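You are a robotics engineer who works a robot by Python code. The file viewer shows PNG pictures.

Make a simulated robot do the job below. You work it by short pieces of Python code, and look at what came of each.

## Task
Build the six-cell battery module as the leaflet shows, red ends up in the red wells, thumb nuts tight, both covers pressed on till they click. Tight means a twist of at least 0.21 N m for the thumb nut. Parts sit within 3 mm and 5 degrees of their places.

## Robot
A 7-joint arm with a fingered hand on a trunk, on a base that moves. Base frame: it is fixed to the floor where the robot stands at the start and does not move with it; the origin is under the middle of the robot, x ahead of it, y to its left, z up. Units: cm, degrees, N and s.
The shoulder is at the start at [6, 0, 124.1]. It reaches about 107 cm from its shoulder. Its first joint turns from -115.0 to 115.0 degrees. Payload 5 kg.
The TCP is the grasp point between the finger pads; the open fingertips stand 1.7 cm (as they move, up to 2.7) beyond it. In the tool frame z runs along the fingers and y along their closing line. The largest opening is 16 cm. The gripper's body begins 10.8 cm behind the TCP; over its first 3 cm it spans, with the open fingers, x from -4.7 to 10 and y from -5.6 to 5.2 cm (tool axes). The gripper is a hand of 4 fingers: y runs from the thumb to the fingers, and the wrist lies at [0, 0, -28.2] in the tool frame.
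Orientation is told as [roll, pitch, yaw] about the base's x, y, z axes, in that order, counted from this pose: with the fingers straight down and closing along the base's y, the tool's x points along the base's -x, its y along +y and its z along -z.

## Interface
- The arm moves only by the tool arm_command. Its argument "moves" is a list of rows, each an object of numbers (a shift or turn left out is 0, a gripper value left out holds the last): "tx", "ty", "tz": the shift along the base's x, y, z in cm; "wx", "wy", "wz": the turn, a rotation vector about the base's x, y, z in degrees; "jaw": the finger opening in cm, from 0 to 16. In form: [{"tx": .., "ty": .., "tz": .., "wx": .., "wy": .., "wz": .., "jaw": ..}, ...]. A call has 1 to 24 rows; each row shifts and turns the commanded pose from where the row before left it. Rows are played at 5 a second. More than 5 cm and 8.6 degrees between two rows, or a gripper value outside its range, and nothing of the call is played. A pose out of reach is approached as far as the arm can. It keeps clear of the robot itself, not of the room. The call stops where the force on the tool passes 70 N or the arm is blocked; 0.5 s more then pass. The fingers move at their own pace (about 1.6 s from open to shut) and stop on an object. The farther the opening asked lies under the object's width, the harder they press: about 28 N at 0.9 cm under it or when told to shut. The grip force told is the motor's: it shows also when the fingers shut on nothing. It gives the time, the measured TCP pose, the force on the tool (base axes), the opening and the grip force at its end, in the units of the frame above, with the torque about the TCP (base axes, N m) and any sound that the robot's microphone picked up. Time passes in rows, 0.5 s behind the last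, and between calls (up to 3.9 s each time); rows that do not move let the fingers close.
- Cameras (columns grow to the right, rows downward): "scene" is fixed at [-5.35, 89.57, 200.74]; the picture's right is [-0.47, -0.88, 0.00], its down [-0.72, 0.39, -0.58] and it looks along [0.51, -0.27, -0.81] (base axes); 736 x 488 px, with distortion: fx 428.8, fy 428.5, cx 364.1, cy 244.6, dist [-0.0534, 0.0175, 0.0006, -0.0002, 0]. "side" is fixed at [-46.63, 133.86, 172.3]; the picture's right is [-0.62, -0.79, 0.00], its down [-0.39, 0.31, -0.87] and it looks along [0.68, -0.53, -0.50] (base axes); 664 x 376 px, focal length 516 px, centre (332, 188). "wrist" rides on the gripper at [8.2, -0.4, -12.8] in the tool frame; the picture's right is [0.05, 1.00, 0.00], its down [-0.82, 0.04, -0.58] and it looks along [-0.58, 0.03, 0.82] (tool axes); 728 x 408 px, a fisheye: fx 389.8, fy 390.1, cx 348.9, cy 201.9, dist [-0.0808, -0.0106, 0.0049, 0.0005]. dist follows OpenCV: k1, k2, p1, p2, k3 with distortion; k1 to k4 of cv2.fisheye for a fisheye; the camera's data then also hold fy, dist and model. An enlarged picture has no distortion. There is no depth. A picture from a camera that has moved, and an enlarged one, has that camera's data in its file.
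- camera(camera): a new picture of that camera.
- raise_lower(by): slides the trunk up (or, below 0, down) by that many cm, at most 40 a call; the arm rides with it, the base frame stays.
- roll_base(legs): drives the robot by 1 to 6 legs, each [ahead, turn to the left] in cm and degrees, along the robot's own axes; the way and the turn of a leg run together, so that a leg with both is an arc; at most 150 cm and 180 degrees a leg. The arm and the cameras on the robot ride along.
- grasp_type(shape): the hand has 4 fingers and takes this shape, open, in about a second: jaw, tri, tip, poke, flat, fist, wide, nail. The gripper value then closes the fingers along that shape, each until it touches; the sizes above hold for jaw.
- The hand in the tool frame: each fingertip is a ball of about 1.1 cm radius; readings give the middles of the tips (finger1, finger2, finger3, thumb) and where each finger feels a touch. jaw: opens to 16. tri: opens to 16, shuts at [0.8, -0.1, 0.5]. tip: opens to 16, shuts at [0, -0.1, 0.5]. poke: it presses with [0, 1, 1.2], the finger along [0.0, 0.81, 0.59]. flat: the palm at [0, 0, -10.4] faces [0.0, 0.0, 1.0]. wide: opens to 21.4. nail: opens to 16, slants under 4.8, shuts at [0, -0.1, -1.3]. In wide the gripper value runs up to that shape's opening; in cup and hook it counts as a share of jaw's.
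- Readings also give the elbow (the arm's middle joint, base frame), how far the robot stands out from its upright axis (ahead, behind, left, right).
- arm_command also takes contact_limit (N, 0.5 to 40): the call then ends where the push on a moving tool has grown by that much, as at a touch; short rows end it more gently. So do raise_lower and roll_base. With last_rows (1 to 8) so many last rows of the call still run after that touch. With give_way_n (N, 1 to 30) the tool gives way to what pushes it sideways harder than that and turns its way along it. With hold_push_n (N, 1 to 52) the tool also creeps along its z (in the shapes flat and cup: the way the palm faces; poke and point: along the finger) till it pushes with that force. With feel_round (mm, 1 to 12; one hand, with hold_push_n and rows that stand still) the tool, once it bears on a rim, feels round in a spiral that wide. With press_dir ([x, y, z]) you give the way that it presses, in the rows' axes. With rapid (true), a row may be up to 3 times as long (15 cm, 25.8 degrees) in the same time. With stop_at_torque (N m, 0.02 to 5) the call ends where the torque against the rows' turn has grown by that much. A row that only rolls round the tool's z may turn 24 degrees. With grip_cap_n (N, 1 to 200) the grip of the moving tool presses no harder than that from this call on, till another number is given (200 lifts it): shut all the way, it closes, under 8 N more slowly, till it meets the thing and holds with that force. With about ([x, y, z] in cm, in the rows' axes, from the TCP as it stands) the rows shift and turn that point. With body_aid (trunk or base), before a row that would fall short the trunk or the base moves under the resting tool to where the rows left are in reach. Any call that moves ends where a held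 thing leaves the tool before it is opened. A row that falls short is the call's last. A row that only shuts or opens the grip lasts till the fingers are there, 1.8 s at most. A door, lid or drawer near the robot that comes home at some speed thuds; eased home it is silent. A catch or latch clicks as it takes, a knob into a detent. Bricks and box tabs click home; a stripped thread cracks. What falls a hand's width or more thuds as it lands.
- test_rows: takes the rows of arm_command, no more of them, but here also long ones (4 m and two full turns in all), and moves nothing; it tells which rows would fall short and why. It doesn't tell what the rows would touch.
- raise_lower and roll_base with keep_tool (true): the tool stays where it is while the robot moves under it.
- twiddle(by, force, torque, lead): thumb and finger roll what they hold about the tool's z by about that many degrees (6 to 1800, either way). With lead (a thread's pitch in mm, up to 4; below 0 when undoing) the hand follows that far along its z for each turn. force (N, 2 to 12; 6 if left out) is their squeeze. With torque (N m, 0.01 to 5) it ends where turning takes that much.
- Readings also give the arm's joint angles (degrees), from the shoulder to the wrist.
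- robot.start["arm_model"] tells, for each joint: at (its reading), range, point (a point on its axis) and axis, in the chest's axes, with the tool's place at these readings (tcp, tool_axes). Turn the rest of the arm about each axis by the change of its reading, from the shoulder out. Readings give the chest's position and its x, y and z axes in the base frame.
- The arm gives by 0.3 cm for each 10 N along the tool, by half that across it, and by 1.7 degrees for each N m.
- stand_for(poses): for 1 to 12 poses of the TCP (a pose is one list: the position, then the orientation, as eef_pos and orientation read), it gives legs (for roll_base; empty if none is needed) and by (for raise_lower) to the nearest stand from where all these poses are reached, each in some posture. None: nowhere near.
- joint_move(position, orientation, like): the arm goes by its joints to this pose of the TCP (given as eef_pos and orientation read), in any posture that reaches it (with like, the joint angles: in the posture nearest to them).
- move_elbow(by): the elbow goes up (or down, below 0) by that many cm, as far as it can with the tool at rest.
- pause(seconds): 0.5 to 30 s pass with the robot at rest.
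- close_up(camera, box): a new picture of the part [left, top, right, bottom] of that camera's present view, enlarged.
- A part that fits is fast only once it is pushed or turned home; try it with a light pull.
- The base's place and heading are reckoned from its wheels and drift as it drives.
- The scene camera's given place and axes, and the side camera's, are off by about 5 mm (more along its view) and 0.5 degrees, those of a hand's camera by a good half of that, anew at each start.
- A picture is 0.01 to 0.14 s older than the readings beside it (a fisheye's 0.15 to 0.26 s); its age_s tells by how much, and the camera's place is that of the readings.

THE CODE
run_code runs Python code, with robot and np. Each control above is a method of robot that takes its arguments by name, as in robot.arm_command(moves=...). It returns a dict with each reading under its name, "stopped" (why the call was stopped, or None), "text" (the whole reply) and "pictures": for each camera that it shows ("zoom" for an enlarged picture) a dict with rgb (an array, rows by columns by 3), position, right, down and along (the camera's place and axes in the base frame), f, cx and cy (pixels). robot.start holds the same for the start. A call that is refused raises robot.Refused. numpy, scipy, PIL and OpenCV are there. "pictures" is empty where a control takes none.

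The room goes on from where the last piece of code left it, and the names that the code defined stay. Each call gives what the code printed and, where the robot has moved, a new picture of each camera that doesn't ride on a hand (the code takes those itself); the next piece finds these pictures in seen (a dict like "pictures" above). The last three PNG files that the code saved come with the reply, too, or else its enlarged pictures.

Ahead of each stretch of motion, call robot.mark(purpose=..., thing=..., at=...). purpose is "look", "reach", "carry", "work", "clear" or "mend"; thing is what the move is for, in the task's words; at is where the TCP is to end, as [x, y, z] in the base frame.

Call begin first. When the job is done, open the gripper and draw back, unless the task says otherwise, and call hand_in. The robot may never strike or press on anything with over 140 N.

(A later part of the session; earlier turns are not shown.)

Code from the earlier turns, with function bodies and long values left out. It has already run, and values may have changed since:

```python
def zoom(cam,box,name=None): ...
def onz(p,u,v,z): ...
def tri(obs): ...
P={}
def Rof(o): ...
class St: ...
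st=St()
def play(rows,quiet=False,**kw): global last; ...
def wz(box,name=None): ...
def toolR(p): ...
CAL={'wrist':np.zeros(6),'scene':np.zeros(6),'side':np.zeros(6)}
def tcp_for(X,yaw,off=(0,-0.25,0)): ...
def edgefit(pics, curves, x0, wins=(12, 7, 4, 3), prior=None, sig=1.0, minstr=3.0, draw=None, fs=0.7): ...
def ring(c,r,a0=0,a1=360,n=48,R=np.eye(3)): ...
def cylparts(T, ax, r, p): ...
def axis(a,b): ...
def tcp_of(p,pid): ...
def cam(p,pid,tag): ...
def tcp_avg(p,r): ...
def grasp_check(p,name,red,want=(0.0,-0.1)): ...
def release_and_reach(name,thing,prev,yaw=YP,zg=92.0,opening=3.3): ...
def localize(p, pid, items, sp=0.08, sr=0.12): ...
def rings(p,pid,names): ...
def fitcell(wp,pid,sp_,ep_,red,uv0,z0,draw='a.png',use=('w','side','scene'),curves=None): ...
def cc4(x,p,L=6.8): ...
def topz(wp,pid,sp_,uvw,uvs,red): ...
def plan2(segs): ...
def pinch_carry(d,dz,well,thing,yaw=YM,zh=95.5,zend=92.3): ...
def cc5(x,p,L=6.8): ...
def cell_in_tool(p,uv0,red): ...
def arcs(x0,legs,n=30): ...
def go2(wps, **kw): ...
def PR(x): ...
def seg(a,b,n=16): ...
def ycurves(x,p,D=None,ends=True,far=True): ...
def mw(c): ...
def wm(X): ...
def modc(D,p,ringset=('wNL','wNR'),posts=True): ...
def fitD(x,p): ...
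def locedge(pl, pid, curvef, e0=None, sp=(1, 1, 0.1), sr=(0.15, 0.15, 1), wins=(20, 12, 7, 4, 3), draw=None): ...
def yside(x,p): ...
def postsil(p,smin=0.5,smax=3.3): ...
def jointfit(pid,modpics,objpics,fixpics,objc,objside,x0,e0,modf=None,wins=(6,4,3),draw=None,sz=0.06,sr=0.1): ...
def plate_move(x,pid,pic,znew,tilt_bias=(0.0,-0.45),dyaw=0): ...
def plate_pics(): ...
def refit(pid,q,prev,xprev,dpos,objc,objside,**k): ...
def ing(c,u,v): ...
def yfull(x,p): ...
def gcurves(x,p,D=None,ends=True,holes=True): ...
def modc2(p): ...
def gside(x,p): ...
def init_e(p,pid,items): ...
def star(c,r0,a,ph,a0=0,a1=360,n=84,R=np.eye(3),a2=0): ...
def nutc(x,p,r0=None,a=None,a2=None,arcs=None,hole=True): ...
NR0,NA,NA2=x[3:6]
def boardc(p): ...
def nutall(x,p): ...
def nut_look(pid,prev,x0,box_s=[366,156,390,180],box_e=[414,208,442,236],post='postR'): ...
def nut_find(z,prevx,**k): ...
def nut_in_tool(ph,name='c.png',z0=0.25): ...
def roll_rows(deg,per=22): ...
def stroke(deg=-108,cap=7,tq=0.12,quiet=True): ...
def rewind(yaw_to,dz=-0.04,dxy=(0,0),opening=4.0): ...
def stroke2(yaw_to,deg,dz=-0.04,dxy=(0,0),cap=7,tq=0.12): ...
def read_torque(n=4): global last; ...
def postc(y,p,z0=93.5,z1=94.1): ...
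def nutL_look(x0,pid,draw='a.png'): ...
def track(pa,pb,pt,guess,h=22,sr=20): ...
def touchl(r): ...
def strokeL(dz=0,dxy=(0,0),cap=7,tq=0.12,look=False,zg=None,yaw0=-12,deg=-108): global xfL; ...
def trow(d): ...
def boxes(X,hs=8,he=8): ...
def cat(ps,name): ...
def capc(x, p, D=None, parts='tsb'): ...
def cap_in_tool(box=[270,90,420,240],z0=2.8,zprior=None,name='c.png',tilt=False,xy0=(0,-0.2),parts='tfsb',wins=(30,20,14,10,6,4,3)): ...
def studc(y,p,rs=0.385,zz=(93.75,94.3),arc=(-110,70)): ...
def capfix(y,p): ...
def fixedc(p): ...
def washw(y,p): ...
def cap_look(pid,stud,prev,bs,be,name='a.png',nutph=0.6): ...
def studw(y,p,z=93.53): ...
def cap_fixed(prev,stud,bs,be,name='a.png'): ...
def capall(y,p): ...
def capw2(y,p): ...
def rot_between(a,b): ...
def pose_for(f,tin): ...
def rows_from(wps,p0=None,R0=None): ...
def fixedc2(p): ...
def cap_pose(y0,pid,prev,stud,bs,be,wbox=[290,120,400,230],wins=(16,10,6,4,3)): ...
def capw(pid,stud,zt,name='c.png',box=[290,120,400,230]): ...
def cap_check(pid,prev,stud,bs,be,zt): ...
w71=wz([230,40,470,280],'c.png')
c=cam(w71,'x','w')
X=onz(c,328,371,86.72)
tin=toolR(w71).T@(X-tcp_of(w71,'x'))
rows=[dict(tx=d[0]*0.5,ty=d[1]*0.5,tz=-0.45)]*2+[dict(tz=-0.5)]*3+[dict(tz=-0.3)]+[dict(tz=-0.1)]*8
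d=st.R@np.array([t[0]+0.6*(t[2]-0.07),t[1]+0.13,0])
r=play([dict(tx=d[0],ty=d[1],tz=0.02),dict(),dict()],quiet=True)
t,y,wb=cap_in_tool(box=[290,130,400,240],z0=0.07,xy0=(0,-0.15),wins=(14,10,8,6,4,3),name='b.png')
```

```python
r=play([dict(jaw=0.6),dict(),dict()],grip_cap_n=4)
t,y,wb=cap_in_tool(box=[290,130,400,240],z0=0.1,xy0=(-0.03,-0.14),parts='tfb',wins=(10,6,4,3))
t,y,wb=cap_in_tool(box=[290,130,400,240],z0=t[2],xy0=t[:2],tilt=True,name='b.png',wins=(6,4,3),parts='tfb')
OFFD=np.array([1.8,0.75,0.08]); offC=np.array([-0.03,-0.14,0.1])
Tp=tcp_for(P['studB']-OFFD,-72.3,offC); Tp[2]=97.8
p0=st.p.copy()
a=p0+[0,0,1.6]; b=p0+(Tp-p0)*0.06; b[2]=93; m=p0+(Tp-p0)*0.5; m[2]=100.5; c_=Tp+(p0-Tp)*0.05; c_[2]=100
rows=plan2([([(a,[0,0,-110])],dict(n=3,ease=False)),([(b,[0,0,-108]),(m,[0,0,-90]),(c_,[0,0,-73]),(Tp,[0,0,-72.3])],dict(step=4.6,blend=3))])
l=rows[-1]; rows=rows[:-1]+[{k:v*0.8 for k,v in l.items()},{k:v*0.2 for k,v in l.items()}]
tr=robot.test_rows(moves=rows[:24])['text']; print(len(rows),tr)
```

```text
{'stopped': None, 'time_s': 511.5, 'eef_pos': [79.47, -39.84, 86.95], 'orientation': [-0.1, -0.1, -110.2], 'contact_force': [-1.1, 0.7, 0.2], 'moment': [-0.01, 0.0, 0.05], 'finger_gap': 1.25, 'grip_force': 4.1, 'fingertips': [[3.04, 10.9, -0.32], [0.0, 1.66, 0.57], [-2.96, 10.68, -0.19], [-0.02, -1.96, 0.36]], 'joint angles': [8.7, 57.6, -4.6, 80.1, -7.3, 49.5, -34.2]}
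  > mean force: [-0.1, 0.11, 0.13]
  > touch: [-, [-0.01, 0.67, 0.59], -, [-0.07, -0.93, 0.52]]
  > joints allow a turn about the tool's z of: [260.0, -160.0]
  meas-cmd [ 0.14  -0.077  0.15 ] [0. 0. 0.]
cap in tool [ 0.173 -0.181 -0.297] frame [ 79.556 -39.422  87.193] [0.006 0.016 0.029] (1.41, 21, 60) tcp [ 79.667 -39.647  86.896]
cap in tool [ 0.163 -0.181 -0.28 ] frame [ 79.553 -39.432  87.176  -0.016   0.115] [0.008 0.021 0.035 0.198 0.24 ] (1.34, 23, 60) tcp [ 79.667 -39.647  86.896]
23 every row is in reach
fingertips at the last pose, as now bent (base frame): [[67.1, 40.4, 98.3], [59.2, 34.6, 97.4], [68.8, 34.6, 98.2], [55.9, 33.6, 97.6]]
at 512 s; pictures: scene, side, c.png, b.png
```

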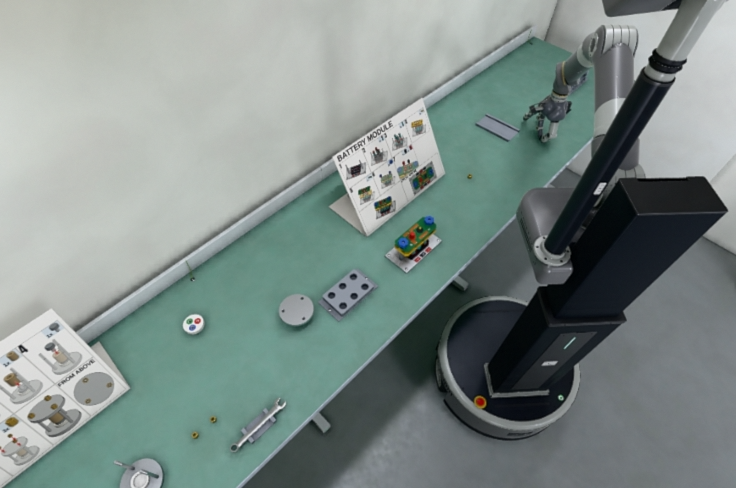

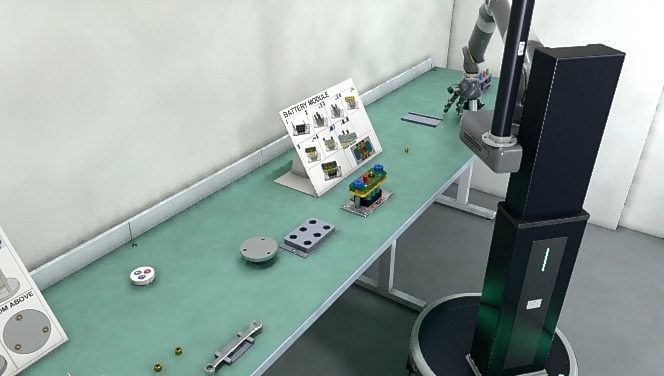

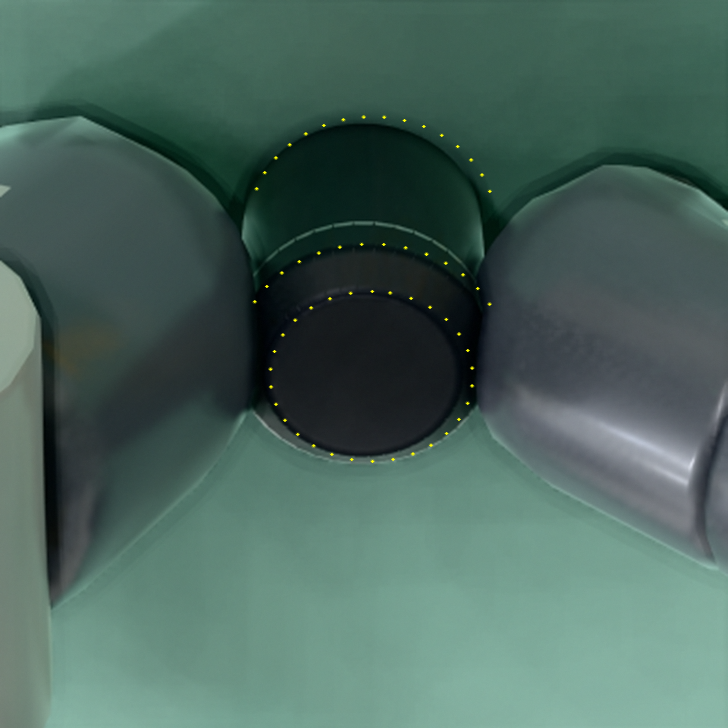

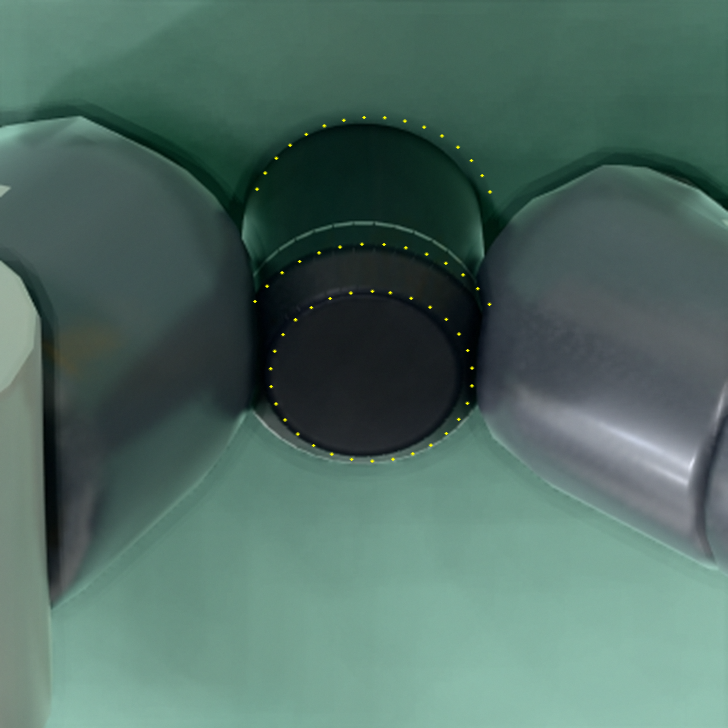

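```python
offC=np.array([-0.08,-0.21,0.14])
robot.mark(purpose='carry',thing='black cover',at=[float(Tp[0]),float(Tp[1]),95.6])
r=play(rows)
bsB,beB=boxes(P['studB']+[0,0,0.8],10,12); print(bsB,beB)
s72=zoom('side',bsB); e72=zoom('scene',beB); cat([s72,e72],'a.png')
w72=wz([200,20,480,270],'b.png'); w72b=wz([290,120,400,230],'c.png')
```

```text
{'stopped': None, 'time_s': 516.6, 'eef_pos': [57.71, 34.19, 97.99], 'orientation': [-0.2, 0.1, -72.3], 'contact_force': [0.4, -0.6, 0.3], 'moment': [0.01, 0.0, 0.0], 'finger_gap': 1.21, 'grip_force': 4.2, 'fingertips': [[2.98, 10.7, -0.12], [0.0, 1.66, 0.57], [-2.98, 10.59, -0.12], [-0.02, -1.96, 0.36]], 'joint angles': [-64.1, 26.8, 13.5, 120.8, -20.6, 38.9, 31.3]}
  > touch: [-, [0.05, 0.7, 0.62], -, [0.04, -0.79, 0.6]]
  > joints allow a turn about the tool's z of: [170.0, -230.0]
  meas-cmd [0.106 0.109 0.19 ] [0.034 0.221 0.   ]
[361, 159, 381, 179] [408, 213, 432, 237]
at 517 s; pictures: scene, side, a.png, b.png, c.png
```

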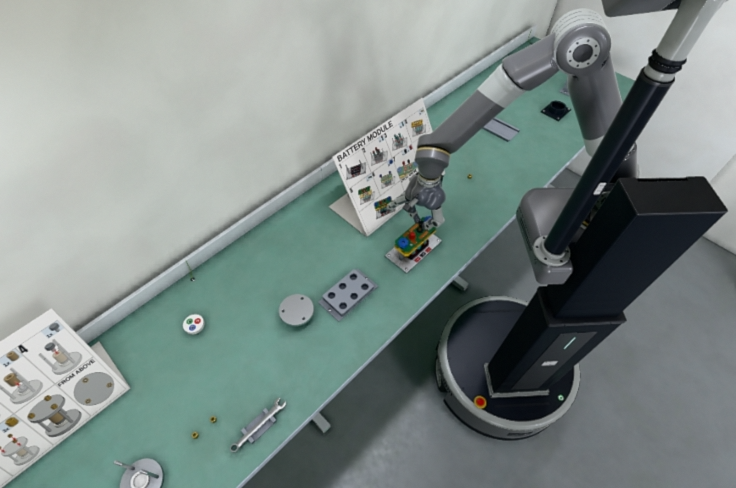

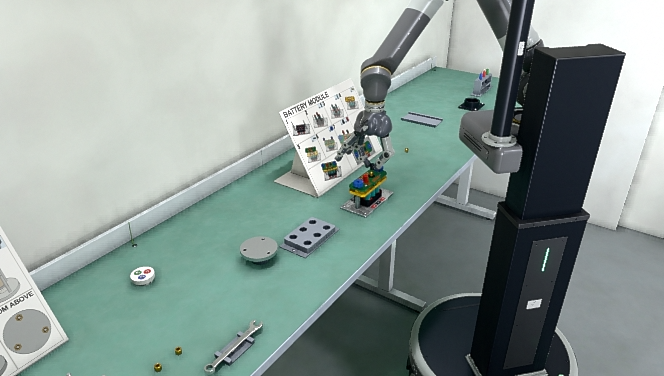

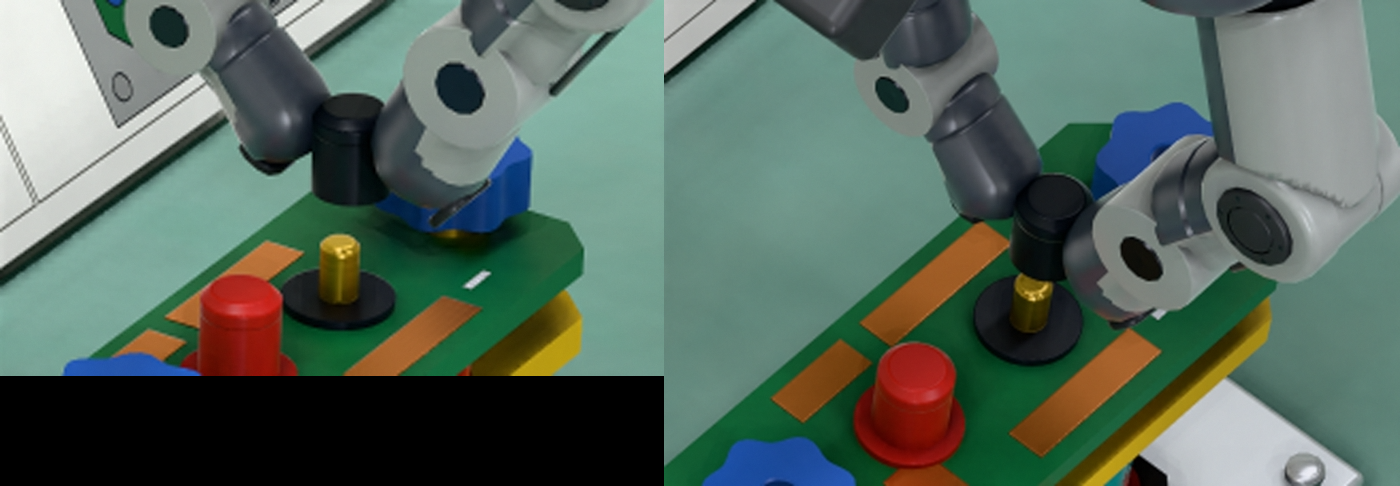

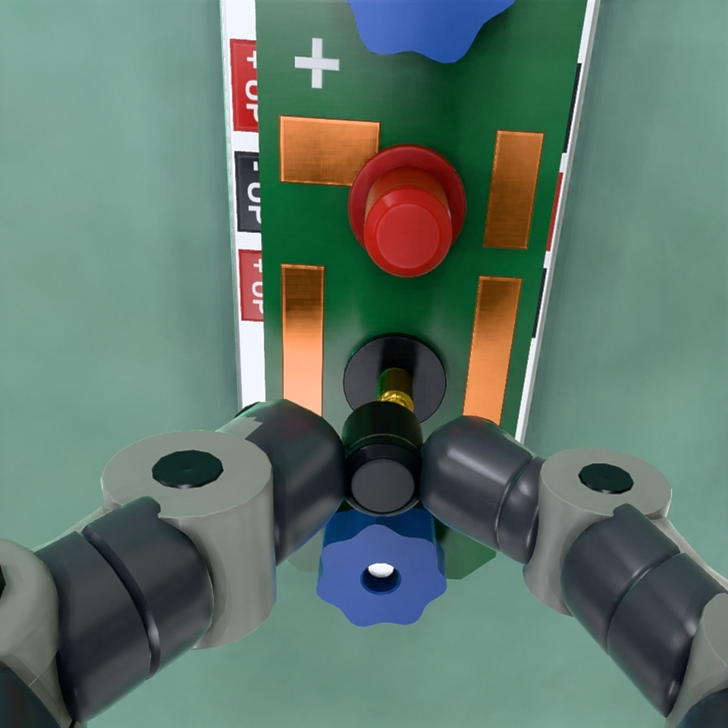

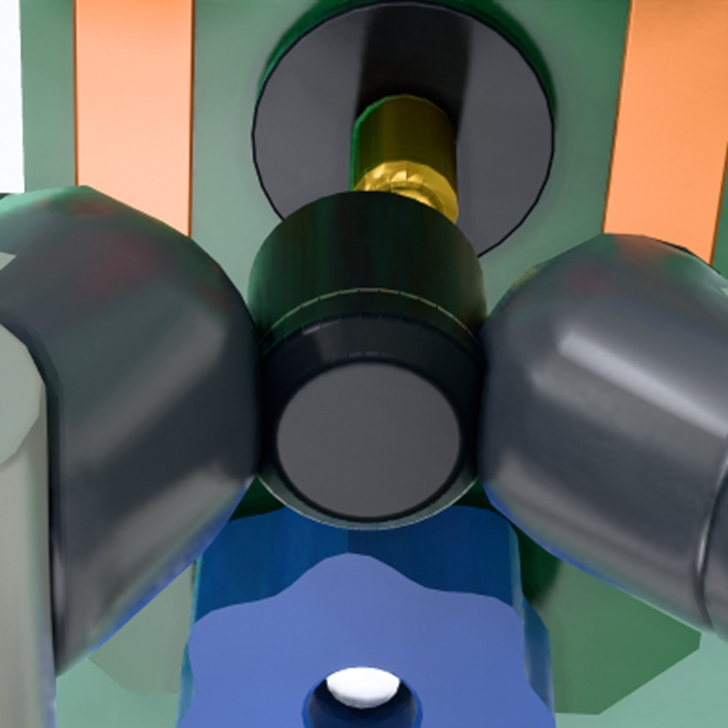

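```python
P['redtop']=np.array([*P['studR'][:2],95.32]); P['washB']=np.array([*P['studB'][:2],93.52])
e0=init_e(w72,'w72',[('redtop',408,238),('washB',395,383),('nutRtop',381,577)])
def fixedB(p):
    b=boardc(p); return [b[0],b[2],b[3],b[4],b[6],b[7],b[8],b[9],b[10],b[11],ring([*P['studR'][:2],95.12],0.8,0,360,24),star(P['nutRtop'],NR0,NA,11.87,0,360,84,np.eye(3),NA2)]
e=locedge([w72],'w72',fixedB,e0,wins=(10,7,4,3),draw='b.png')
c=cam(wz([290,90,400,200]),'w72','w')
def studw(y,p,z=93.52): 
    R,h=cylparts(np.array([*y[:2],z]),np.array([0,0,1.]),1.2,p); return [ring([*y[:2],z],1.15,-120,-50,14,R),ring([*y[:2],z],1.15,50,120,14,R),ring([*y[:2],z],0.385,-70,70,14,R)]
yw,sd,q=edgefit([c],studw,P['studB'][:2],wins=(10,6,4,3),minstr=1.0); print('stud wrist',yw,sd,q)
pf=[cam(s72,'side','side'),cam(e72,'scene','scene')]
def studtop(y,p):
    T=np.array([y[0],y[1],94.78]); R,h=cylparts(T,np.array([0,0,1.]),0.385,p); cs=[ring([y[0],y[1],93.52],0.385,-70,70,12,R)]
    for sg in(-1,1):
        o=R@np.array([np.cos(np.radians(h*sg)),np.sin(np.radians(h*sg)),0])*0.385
        cs.append(seg([y[0]+o[0],y[1]+o[1],93.65],[y[0]+o[0],y[1]+o[1],94.45],10))
    return cs
ys,sd,q=edgefit(pf,studtop,P['studB'][:2],wins=(6,4,3),minstr=1.0); print('stud fixed',ys,sd,q)
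T,res=tri([(pf[0],350,106),(pf[1],1059-664,195)]); print(T,res)
yc,sd,q=edgefit(pf,capfix,[*T,0,0],wins=(8,6,4,3),minstr=0.6,draw='a.png'); print('cap fixed',yc,q,'bottom',yc[:3]-axis(yc[3],yc[4])*1.8)
ycw,t0,relw=capw('w72',P['studB'],yc[2]+0.03)
```

```text
init [1.399 0.544 0.942] [ 0.011 -0.076  0.015  0.034 -0.025  0.042]
w72 [ 1.388  0.643  0.121 -0.001 -0.014  0.876] [0.008 0.011 0.021 0.071 0.08  0.053] (0.43, 142, 188)
stud wrist [59.297 34.821] [0.003 0.004] (0.69, 30, 42)
stud fixed [59.22  34.864] [0.008 0.007] (0.27, 62, 64)
[59.113 34.791 97.725] [0.06, 0.06]
cap fixed [59.061 34.839 97.799  3.208 -0.651] (0.69, 86, 140) bottom [58.96  34.86  96.002]
cap wrist [59.057 34.771 97.829  0.47  -1.078] (0.75, 34, 57) bottom rel [-0.237  0.045  1.25 ] tcp [59.211 34.996 98.054] in tool [-0.168 -0.214  0.225]
at 517 s; pictures: b.png, a.png, c.png
```

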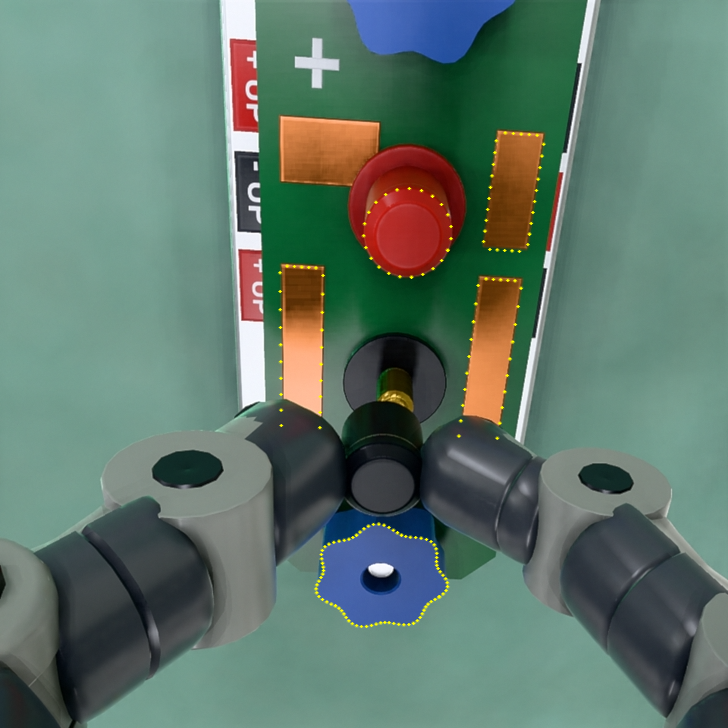

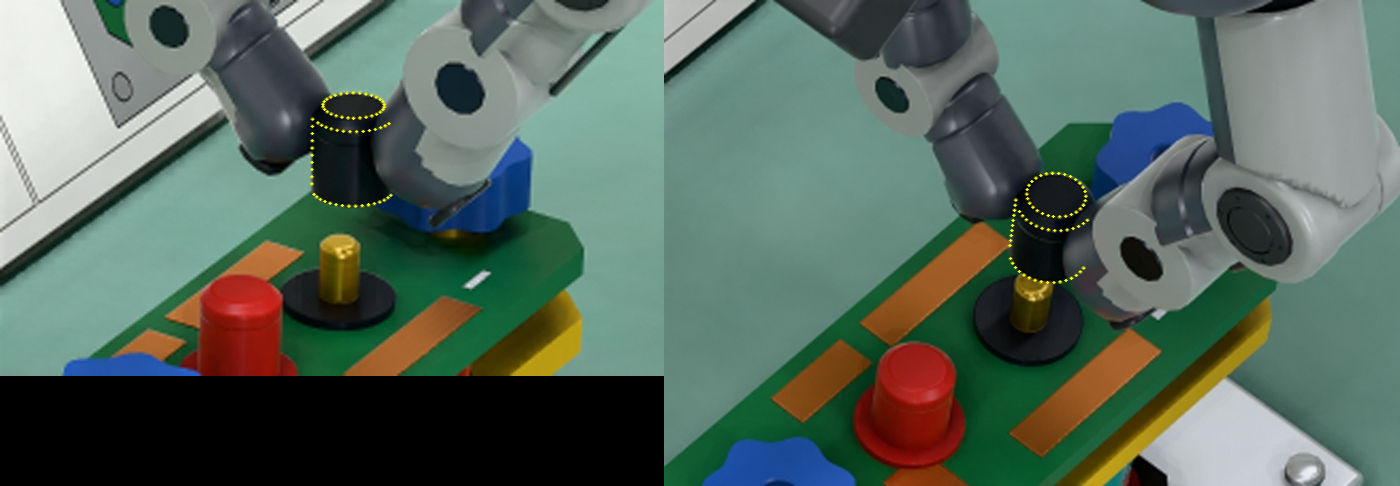

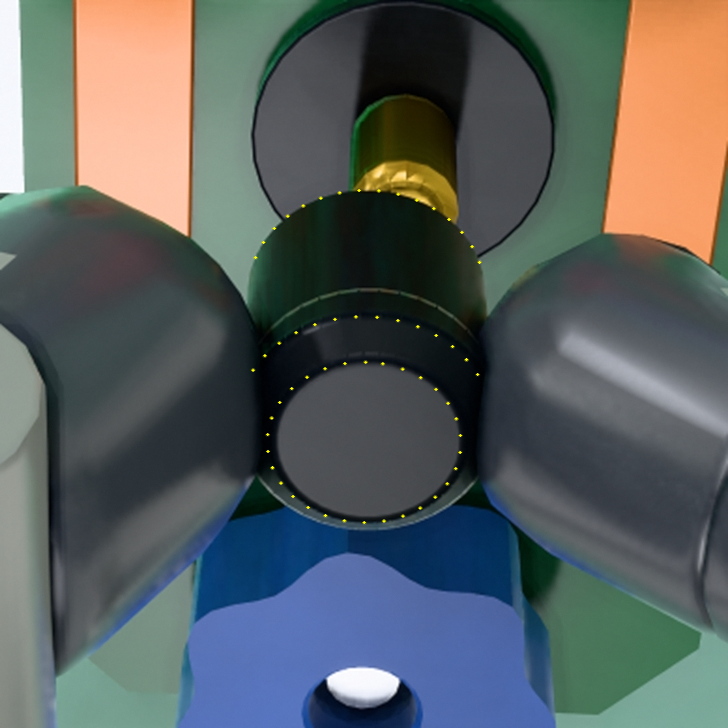

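```python
P['studB']=np.array([59.297,34.821,94.78]); SBF=np.array([59.22,34.864,94.78])
r=play([dict(tx=0.14,ty=0.01,tz=-0.35),dict(tx=0.1,tz=-0.4),dict(tz=-0.18),dict(tz=-0.05),dict(tz=-0.02)])
def capB_check(pid,prev,zt):
    s=zoom('side',bsB); e=zoom('scene',beB); pf=[cam(s,'side','side'),cam(e,'scene','scene')]
    y,sd,q=edgefit(pf,capfix,[*SBF[:2],zt,0.5,-0.5],wins=(12,8,6,4,3),minstr=0.6,draw='a.png'); relf=y[:3]-axis(y[3],y[4])*1.8-SBF; print('fixed',y,q,'bottom rel',relf,'mid rel',y[:3]-axis(y[3],y[4])*0.9-SBF)
    w=wz([200,20,480,270]); e=locedge([w],pid,fixedB,CAL[prev].copy(),wins=(14,10,7,4,3),draw='b.png')
    ycw,t0,relw=capw(pid,P['studB'],tcp_of(w,pid)[2]-0.18); return y,relf,relw,t0
y,relf,relw,t0=capB_check('w73','w72',96.8)
```

```text
{'stopped': None, 'time_s': 517.7, 'eef_pos': [57.87, 34.1, 96.99], 'orientation': [-0.2, 0.2, -72.3], 'contact_force': [0.3, -0.3, 0.3], 'moment': [0.04, -0.04, -0.01], 'finger_gap': 1.21, 'grip_force': 4.1, 'fingertips': [[2.98, 10.7, -0.12], [0.0, 1.66, 0.57], [-2.98, 10.59, -0.12], [-0.02, -1.96, 0.36]], 'joint angles': [-64.2, 28.2, 13.1, 120.7, -20.7, 37.4, 31.9]}
  > touch: [-, [0.03, 0.78, 0.59], -, [0.02, -0.78, 0.5]]
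  > joints allow a turn about the tool's z of: [180.0, -230.0]
  meas-cmd [0.026 0.009 0.19 ] [0.13  0.251 0.   ]
fixed [59.198 34.81  96.831  1.516 -1.333] (0.67, 88, 139) bottom rel [-0.069 -0.012  0.252] mid rel [-0.046 -0.033  1.151]
w73 [ 1.303  0.663  0.235 -0.005 -0.02   0.969] [0.007 0.011 0.019 0.071 0.088 0.051] (0.45, 136, 186)
cap wrist [59.322 34.773 96.919  1.216 -1.009] (0.62, 47, 60) bottom rel [-0.013 -0.016  0.34 ] tcp [59.46  34.969 97.099] in tool [-0.145 -0.191  0.18 ]
at 518 s; pictures: scene, side, a.png, b.png, c.png
```

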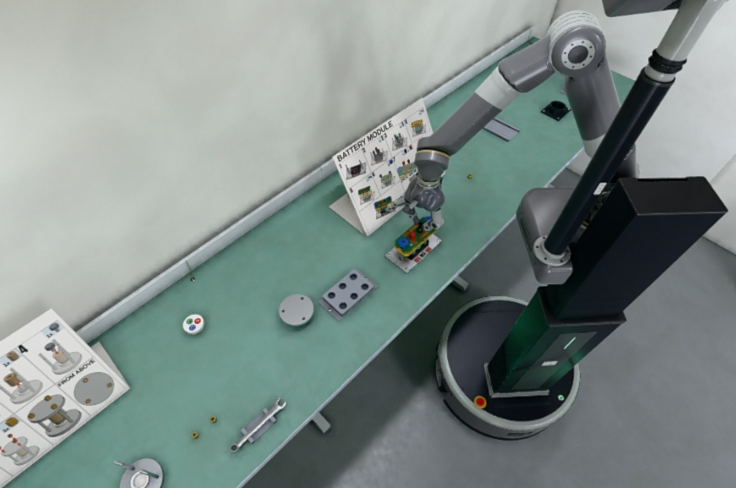

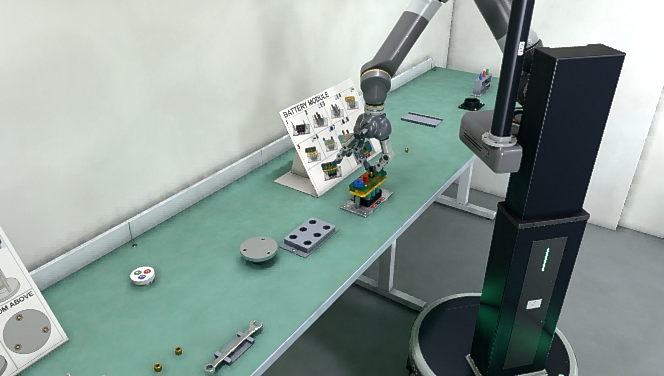

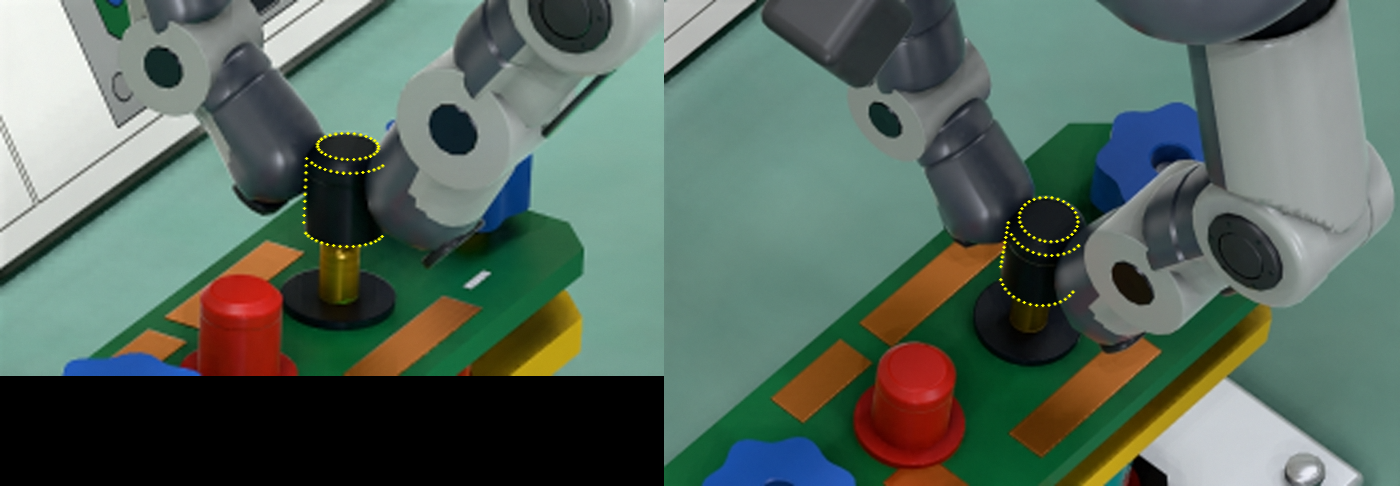

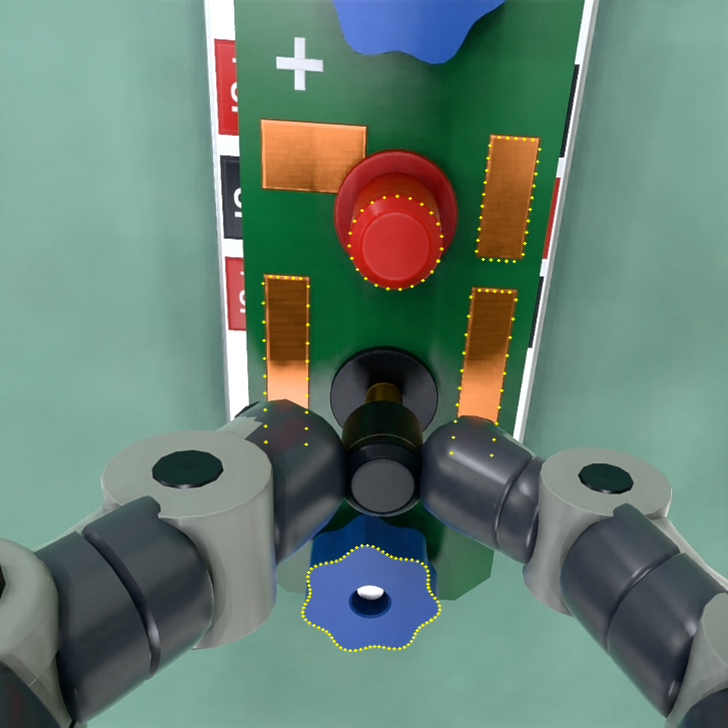

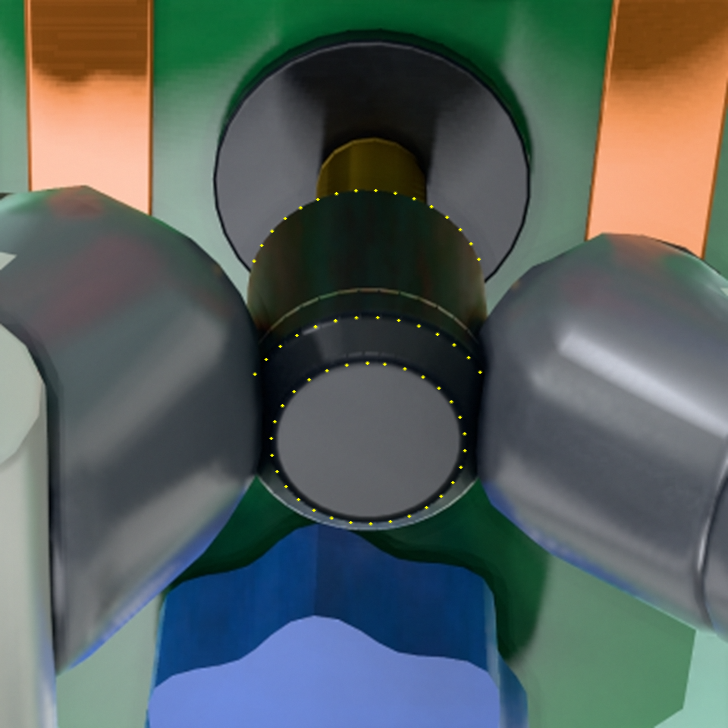

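```python
r=play([dict(tx=0.03,ty=0.01,tz=-0.08)]+[dict(tz=-0.11)]*11,contact_limit=1.9)
def capB_fixed(zt):
    s=zoom('side',bsB); e=zoom('scene',beB); pf=[cam(s,'side','side'),cam(e,'scene','scene')]; cat([s,e],'b.png')
    y,sd,q=edgefit(pf,lambda y,p:capc([*y,0,0],p,None,'tf'),[*SBF[:2],zt],wins=(12,8,6,4,3),minstr=0.6,draw='a.png'); print('fixed top',y,q,y-SBF); return y
y=capB_fixed(96.83-(96.99-r['eef_pos'][2])); wb=wz([290,120,400,230],'c.png')
```

```text
{'stopped': None, 'time_s': 520.6, 'eef_pos': [57.91, 34.2, 95.56], 'orientation': [-0.2, 0.2, -72.3], 'contact_force': [0.3, 0.3, -0.1], 'moment': [0.01, 0.02, -0.04], 'finger_gap': 0.93, 'grip_force': 4.4, 'fingertips': [[3.05, 10.53, -0.07], [0.05, 1.39, 0.57], [-2.97, 10.39, -0.04], [0.01, -1.71, 0.47]], 'joint angles': [-64.6, 29.8, 12.6, 120.6, -20.9, 35.7, 32.8]}
  > touch: [-, [0.06, 0.73, 0.65], -, [-0.01, -0.83, 0.38]]
  > joints allow a turn about the tool's z of: [180.0, -230.0]
  meas-cmd [0.036 0.099 0.05 ] [0.13  0.251 0.   ]
fixed top [59.321 34.661 95.412] (1.22, 32, 87) [ 0.101 -0.203  0.632]
at 521 s; pictures: scene, side, b.png, a.png, c.png
```

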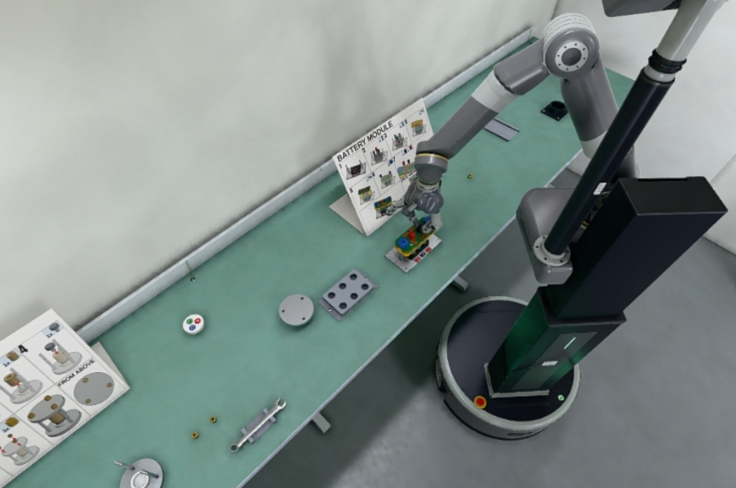

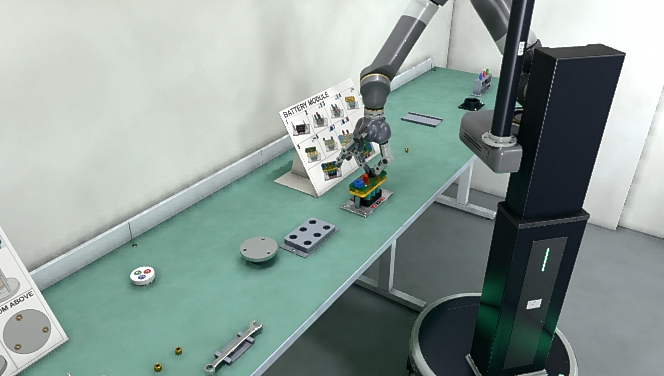

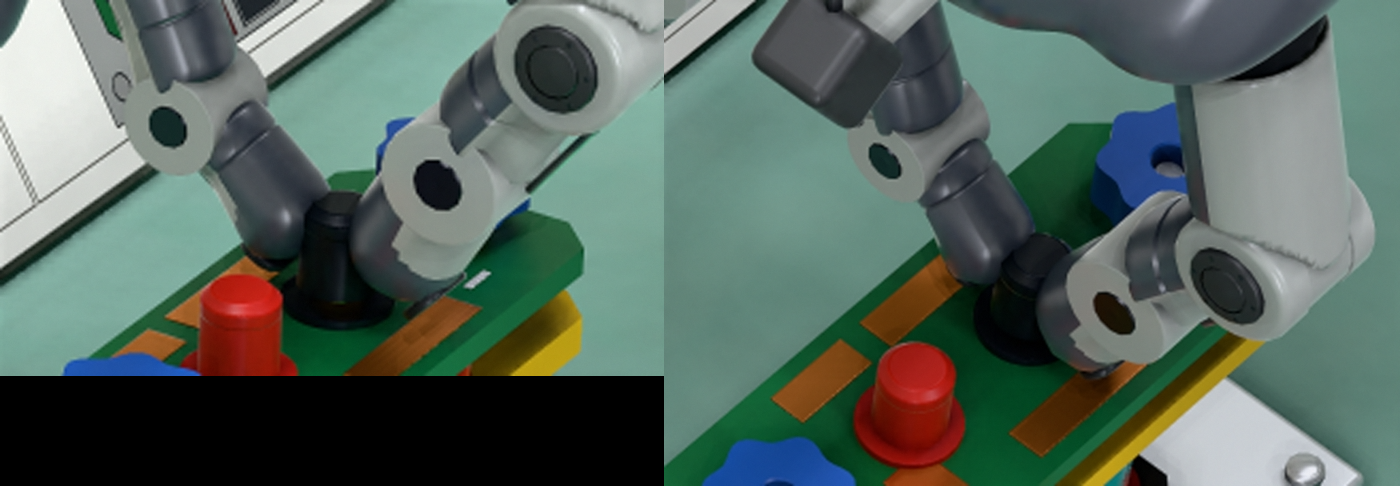

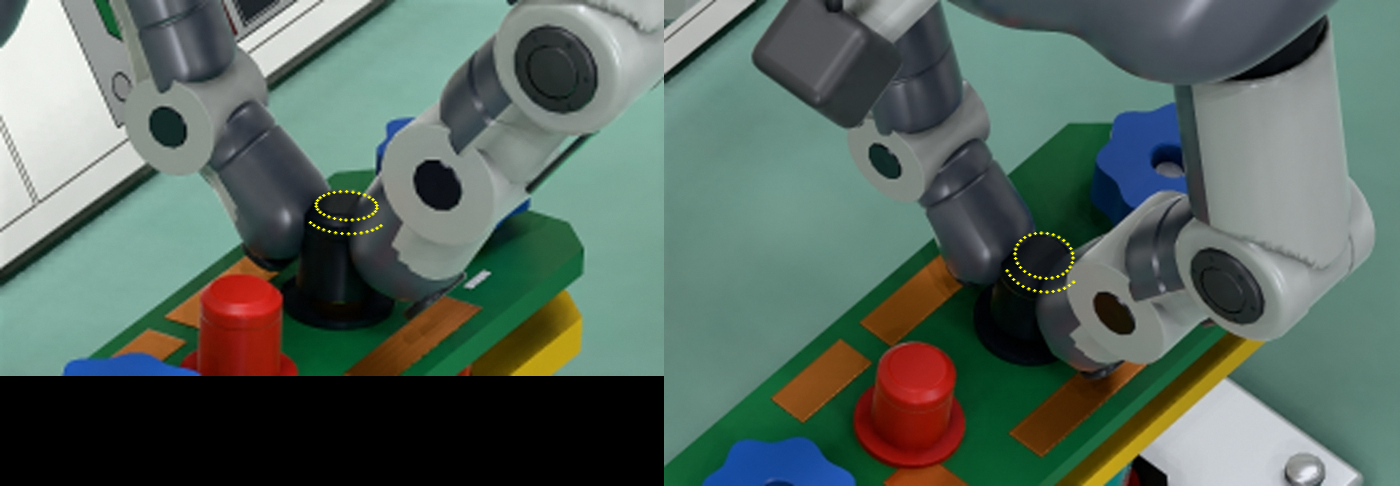

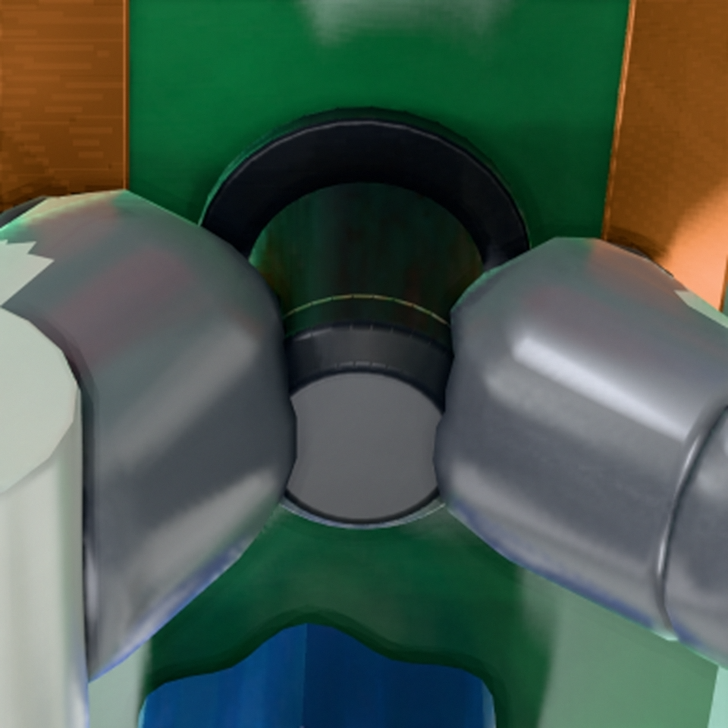

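```python
r=play([dict(jaw=3.1),dict()],quiet=True); print(r['contact_force'],r['finger_gap'],touchl(r),r['stopped'])
s=zoom('side',bsB); e=zoom('scene',beB); pf=[cam(s,'side','side'),cam(e,'scene','scene')]; cat([s,e],'b.png')
def capB_fixed(zt,name='a.png'):
    s=zoom('side',bsB); e=zoom('scene',beB); pf=[cam(s,'side','side'),cam(e,'scene','scene')]; cat([s,e],'b.png')
    z,sd,q=edgefit(pf,lambda y,p:[ring([*SBF[:2],y[0]],0.6,110,250,16,cylparts(np.array([*SBF[:2],y[0]]),np.array([0,0,1.]),0.6,p)[0])],[zt],wins=(10,6,4,3),minstr=0.6,draw=name); print('top z',z,q); return z[0],q
zB0,q=capB_fixed(95.43); wb=wz([290,120,400,230],'c.png')
```

```text
[0.2, -0.1, -0.2] 3.27 [] None
top z [95.453] (0.75, 18, 32)
at 522 s; pictures: scene, side, b.png, a.png, c.png
```

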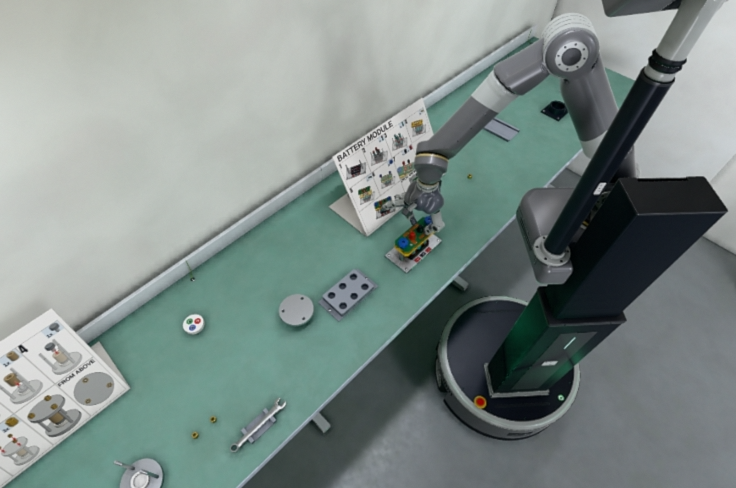

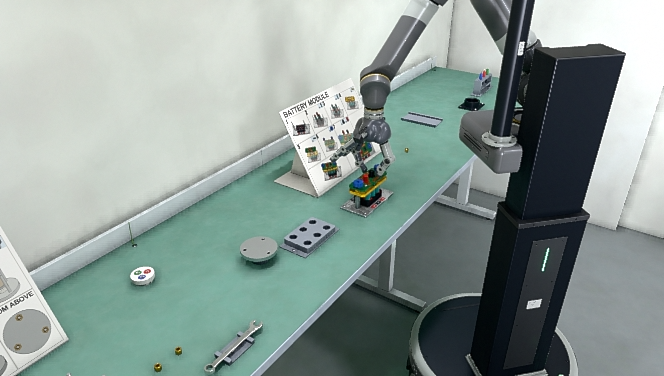

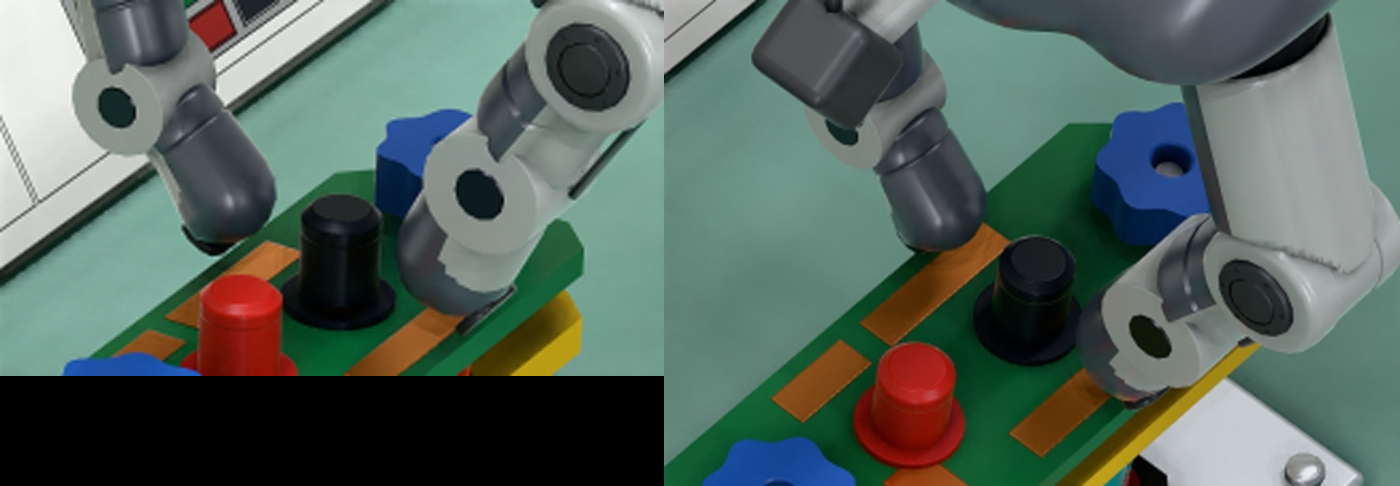

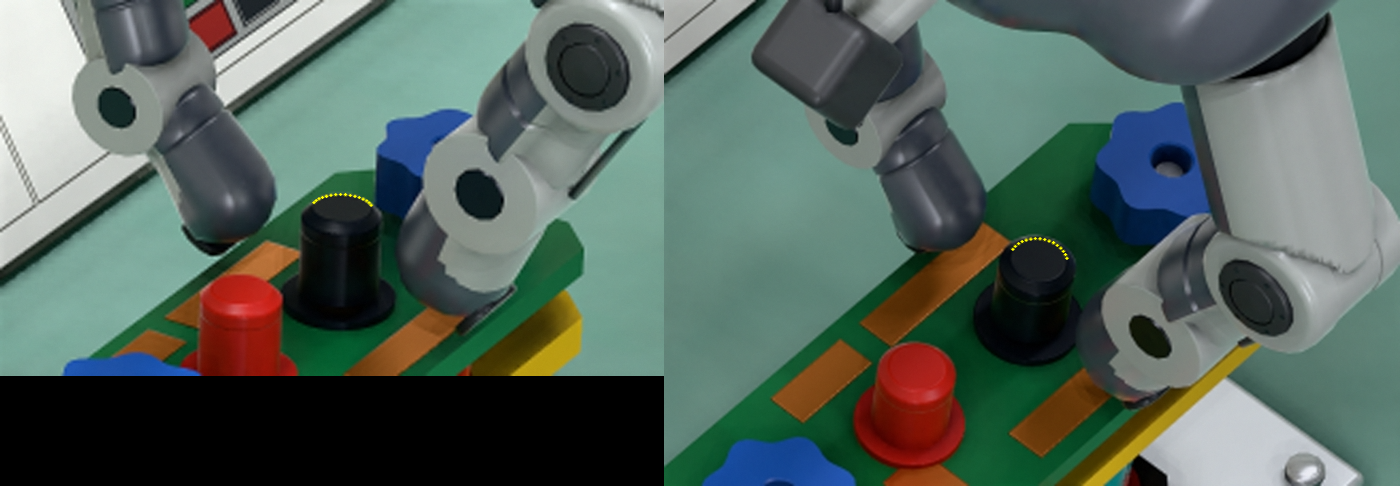

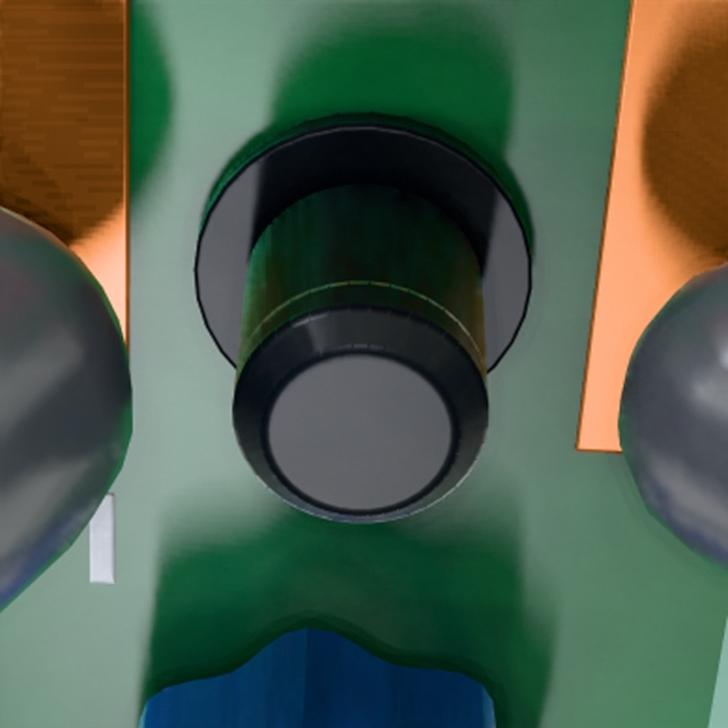

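```python
robot.mark(purpose='work',thing='black cover',at=[57.9,34.1,96.6])
r=play([dict(tz=0.6,ty=-0.04),dict(tz=1.0,ty=-0.05),dict(tz=0.55),dict(jaw=0.0),dict()],grip_cap_n=15)
w=wz([200,20,480,270]); e=locedge([w],'w74',fixedB,CAL['w73'].copy(),wins=(20,14,10,7,4,3),draw='b.png'); t0=tcp_of(w,'w74'); Rt=toolR(w)
tin=Rt.T@(np.array([*P['studB'][:2],95.44])-t0); print('tcp',t0,'cap top in tool',tin)
s=zoom('side',bsB); e=zoom('scene',beB); cat([s,e],'a.png'); wb=wz([290,100,400,210],'c.png')
```

```text
{'stopped': None, 'time_s': 525.4, 'eef_pos': [57.97, 34.15, 97.72], 'orientation': [-0.2, 0.2, -72.3], 'contact_force': [-0.3, 0.0, -0.4], 'moment': [0.01, -0.02, 0.0], 'finger_gap': 0.0, 'grip_force': 14.7, 'fingertips': [[2.96, 11.27, -0.61], [0.04, 0.66, 0.6], [-3.02, 11.4, -0.64], [0.03, -0.94, 0.42]], 'joint angles': [-63.8, 27.0, 13.4, 120.7, -20.6, 38.7, 31.0]}
  > mean force: [0.19, -0.2, 0.01]
  > joints allow a turn about the tool's z of: [180.0, -230.0]
  meas-cmd [0.096 0.139 0.06 ] [0.13  0.251 0.   ]
w74 [ 1.444  0.713  0.091  0.001 -0.005  0.897] [0.008 0.01  0.017 0.073 0.075 0.058] (0.75, 108, 176)
tcp [59.472 34.838 97.859] cap top in tool [ 0.028 -0.164  2.42 ]
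at 525 s; pictures: scene, side, b.png, a.png, c.png
```

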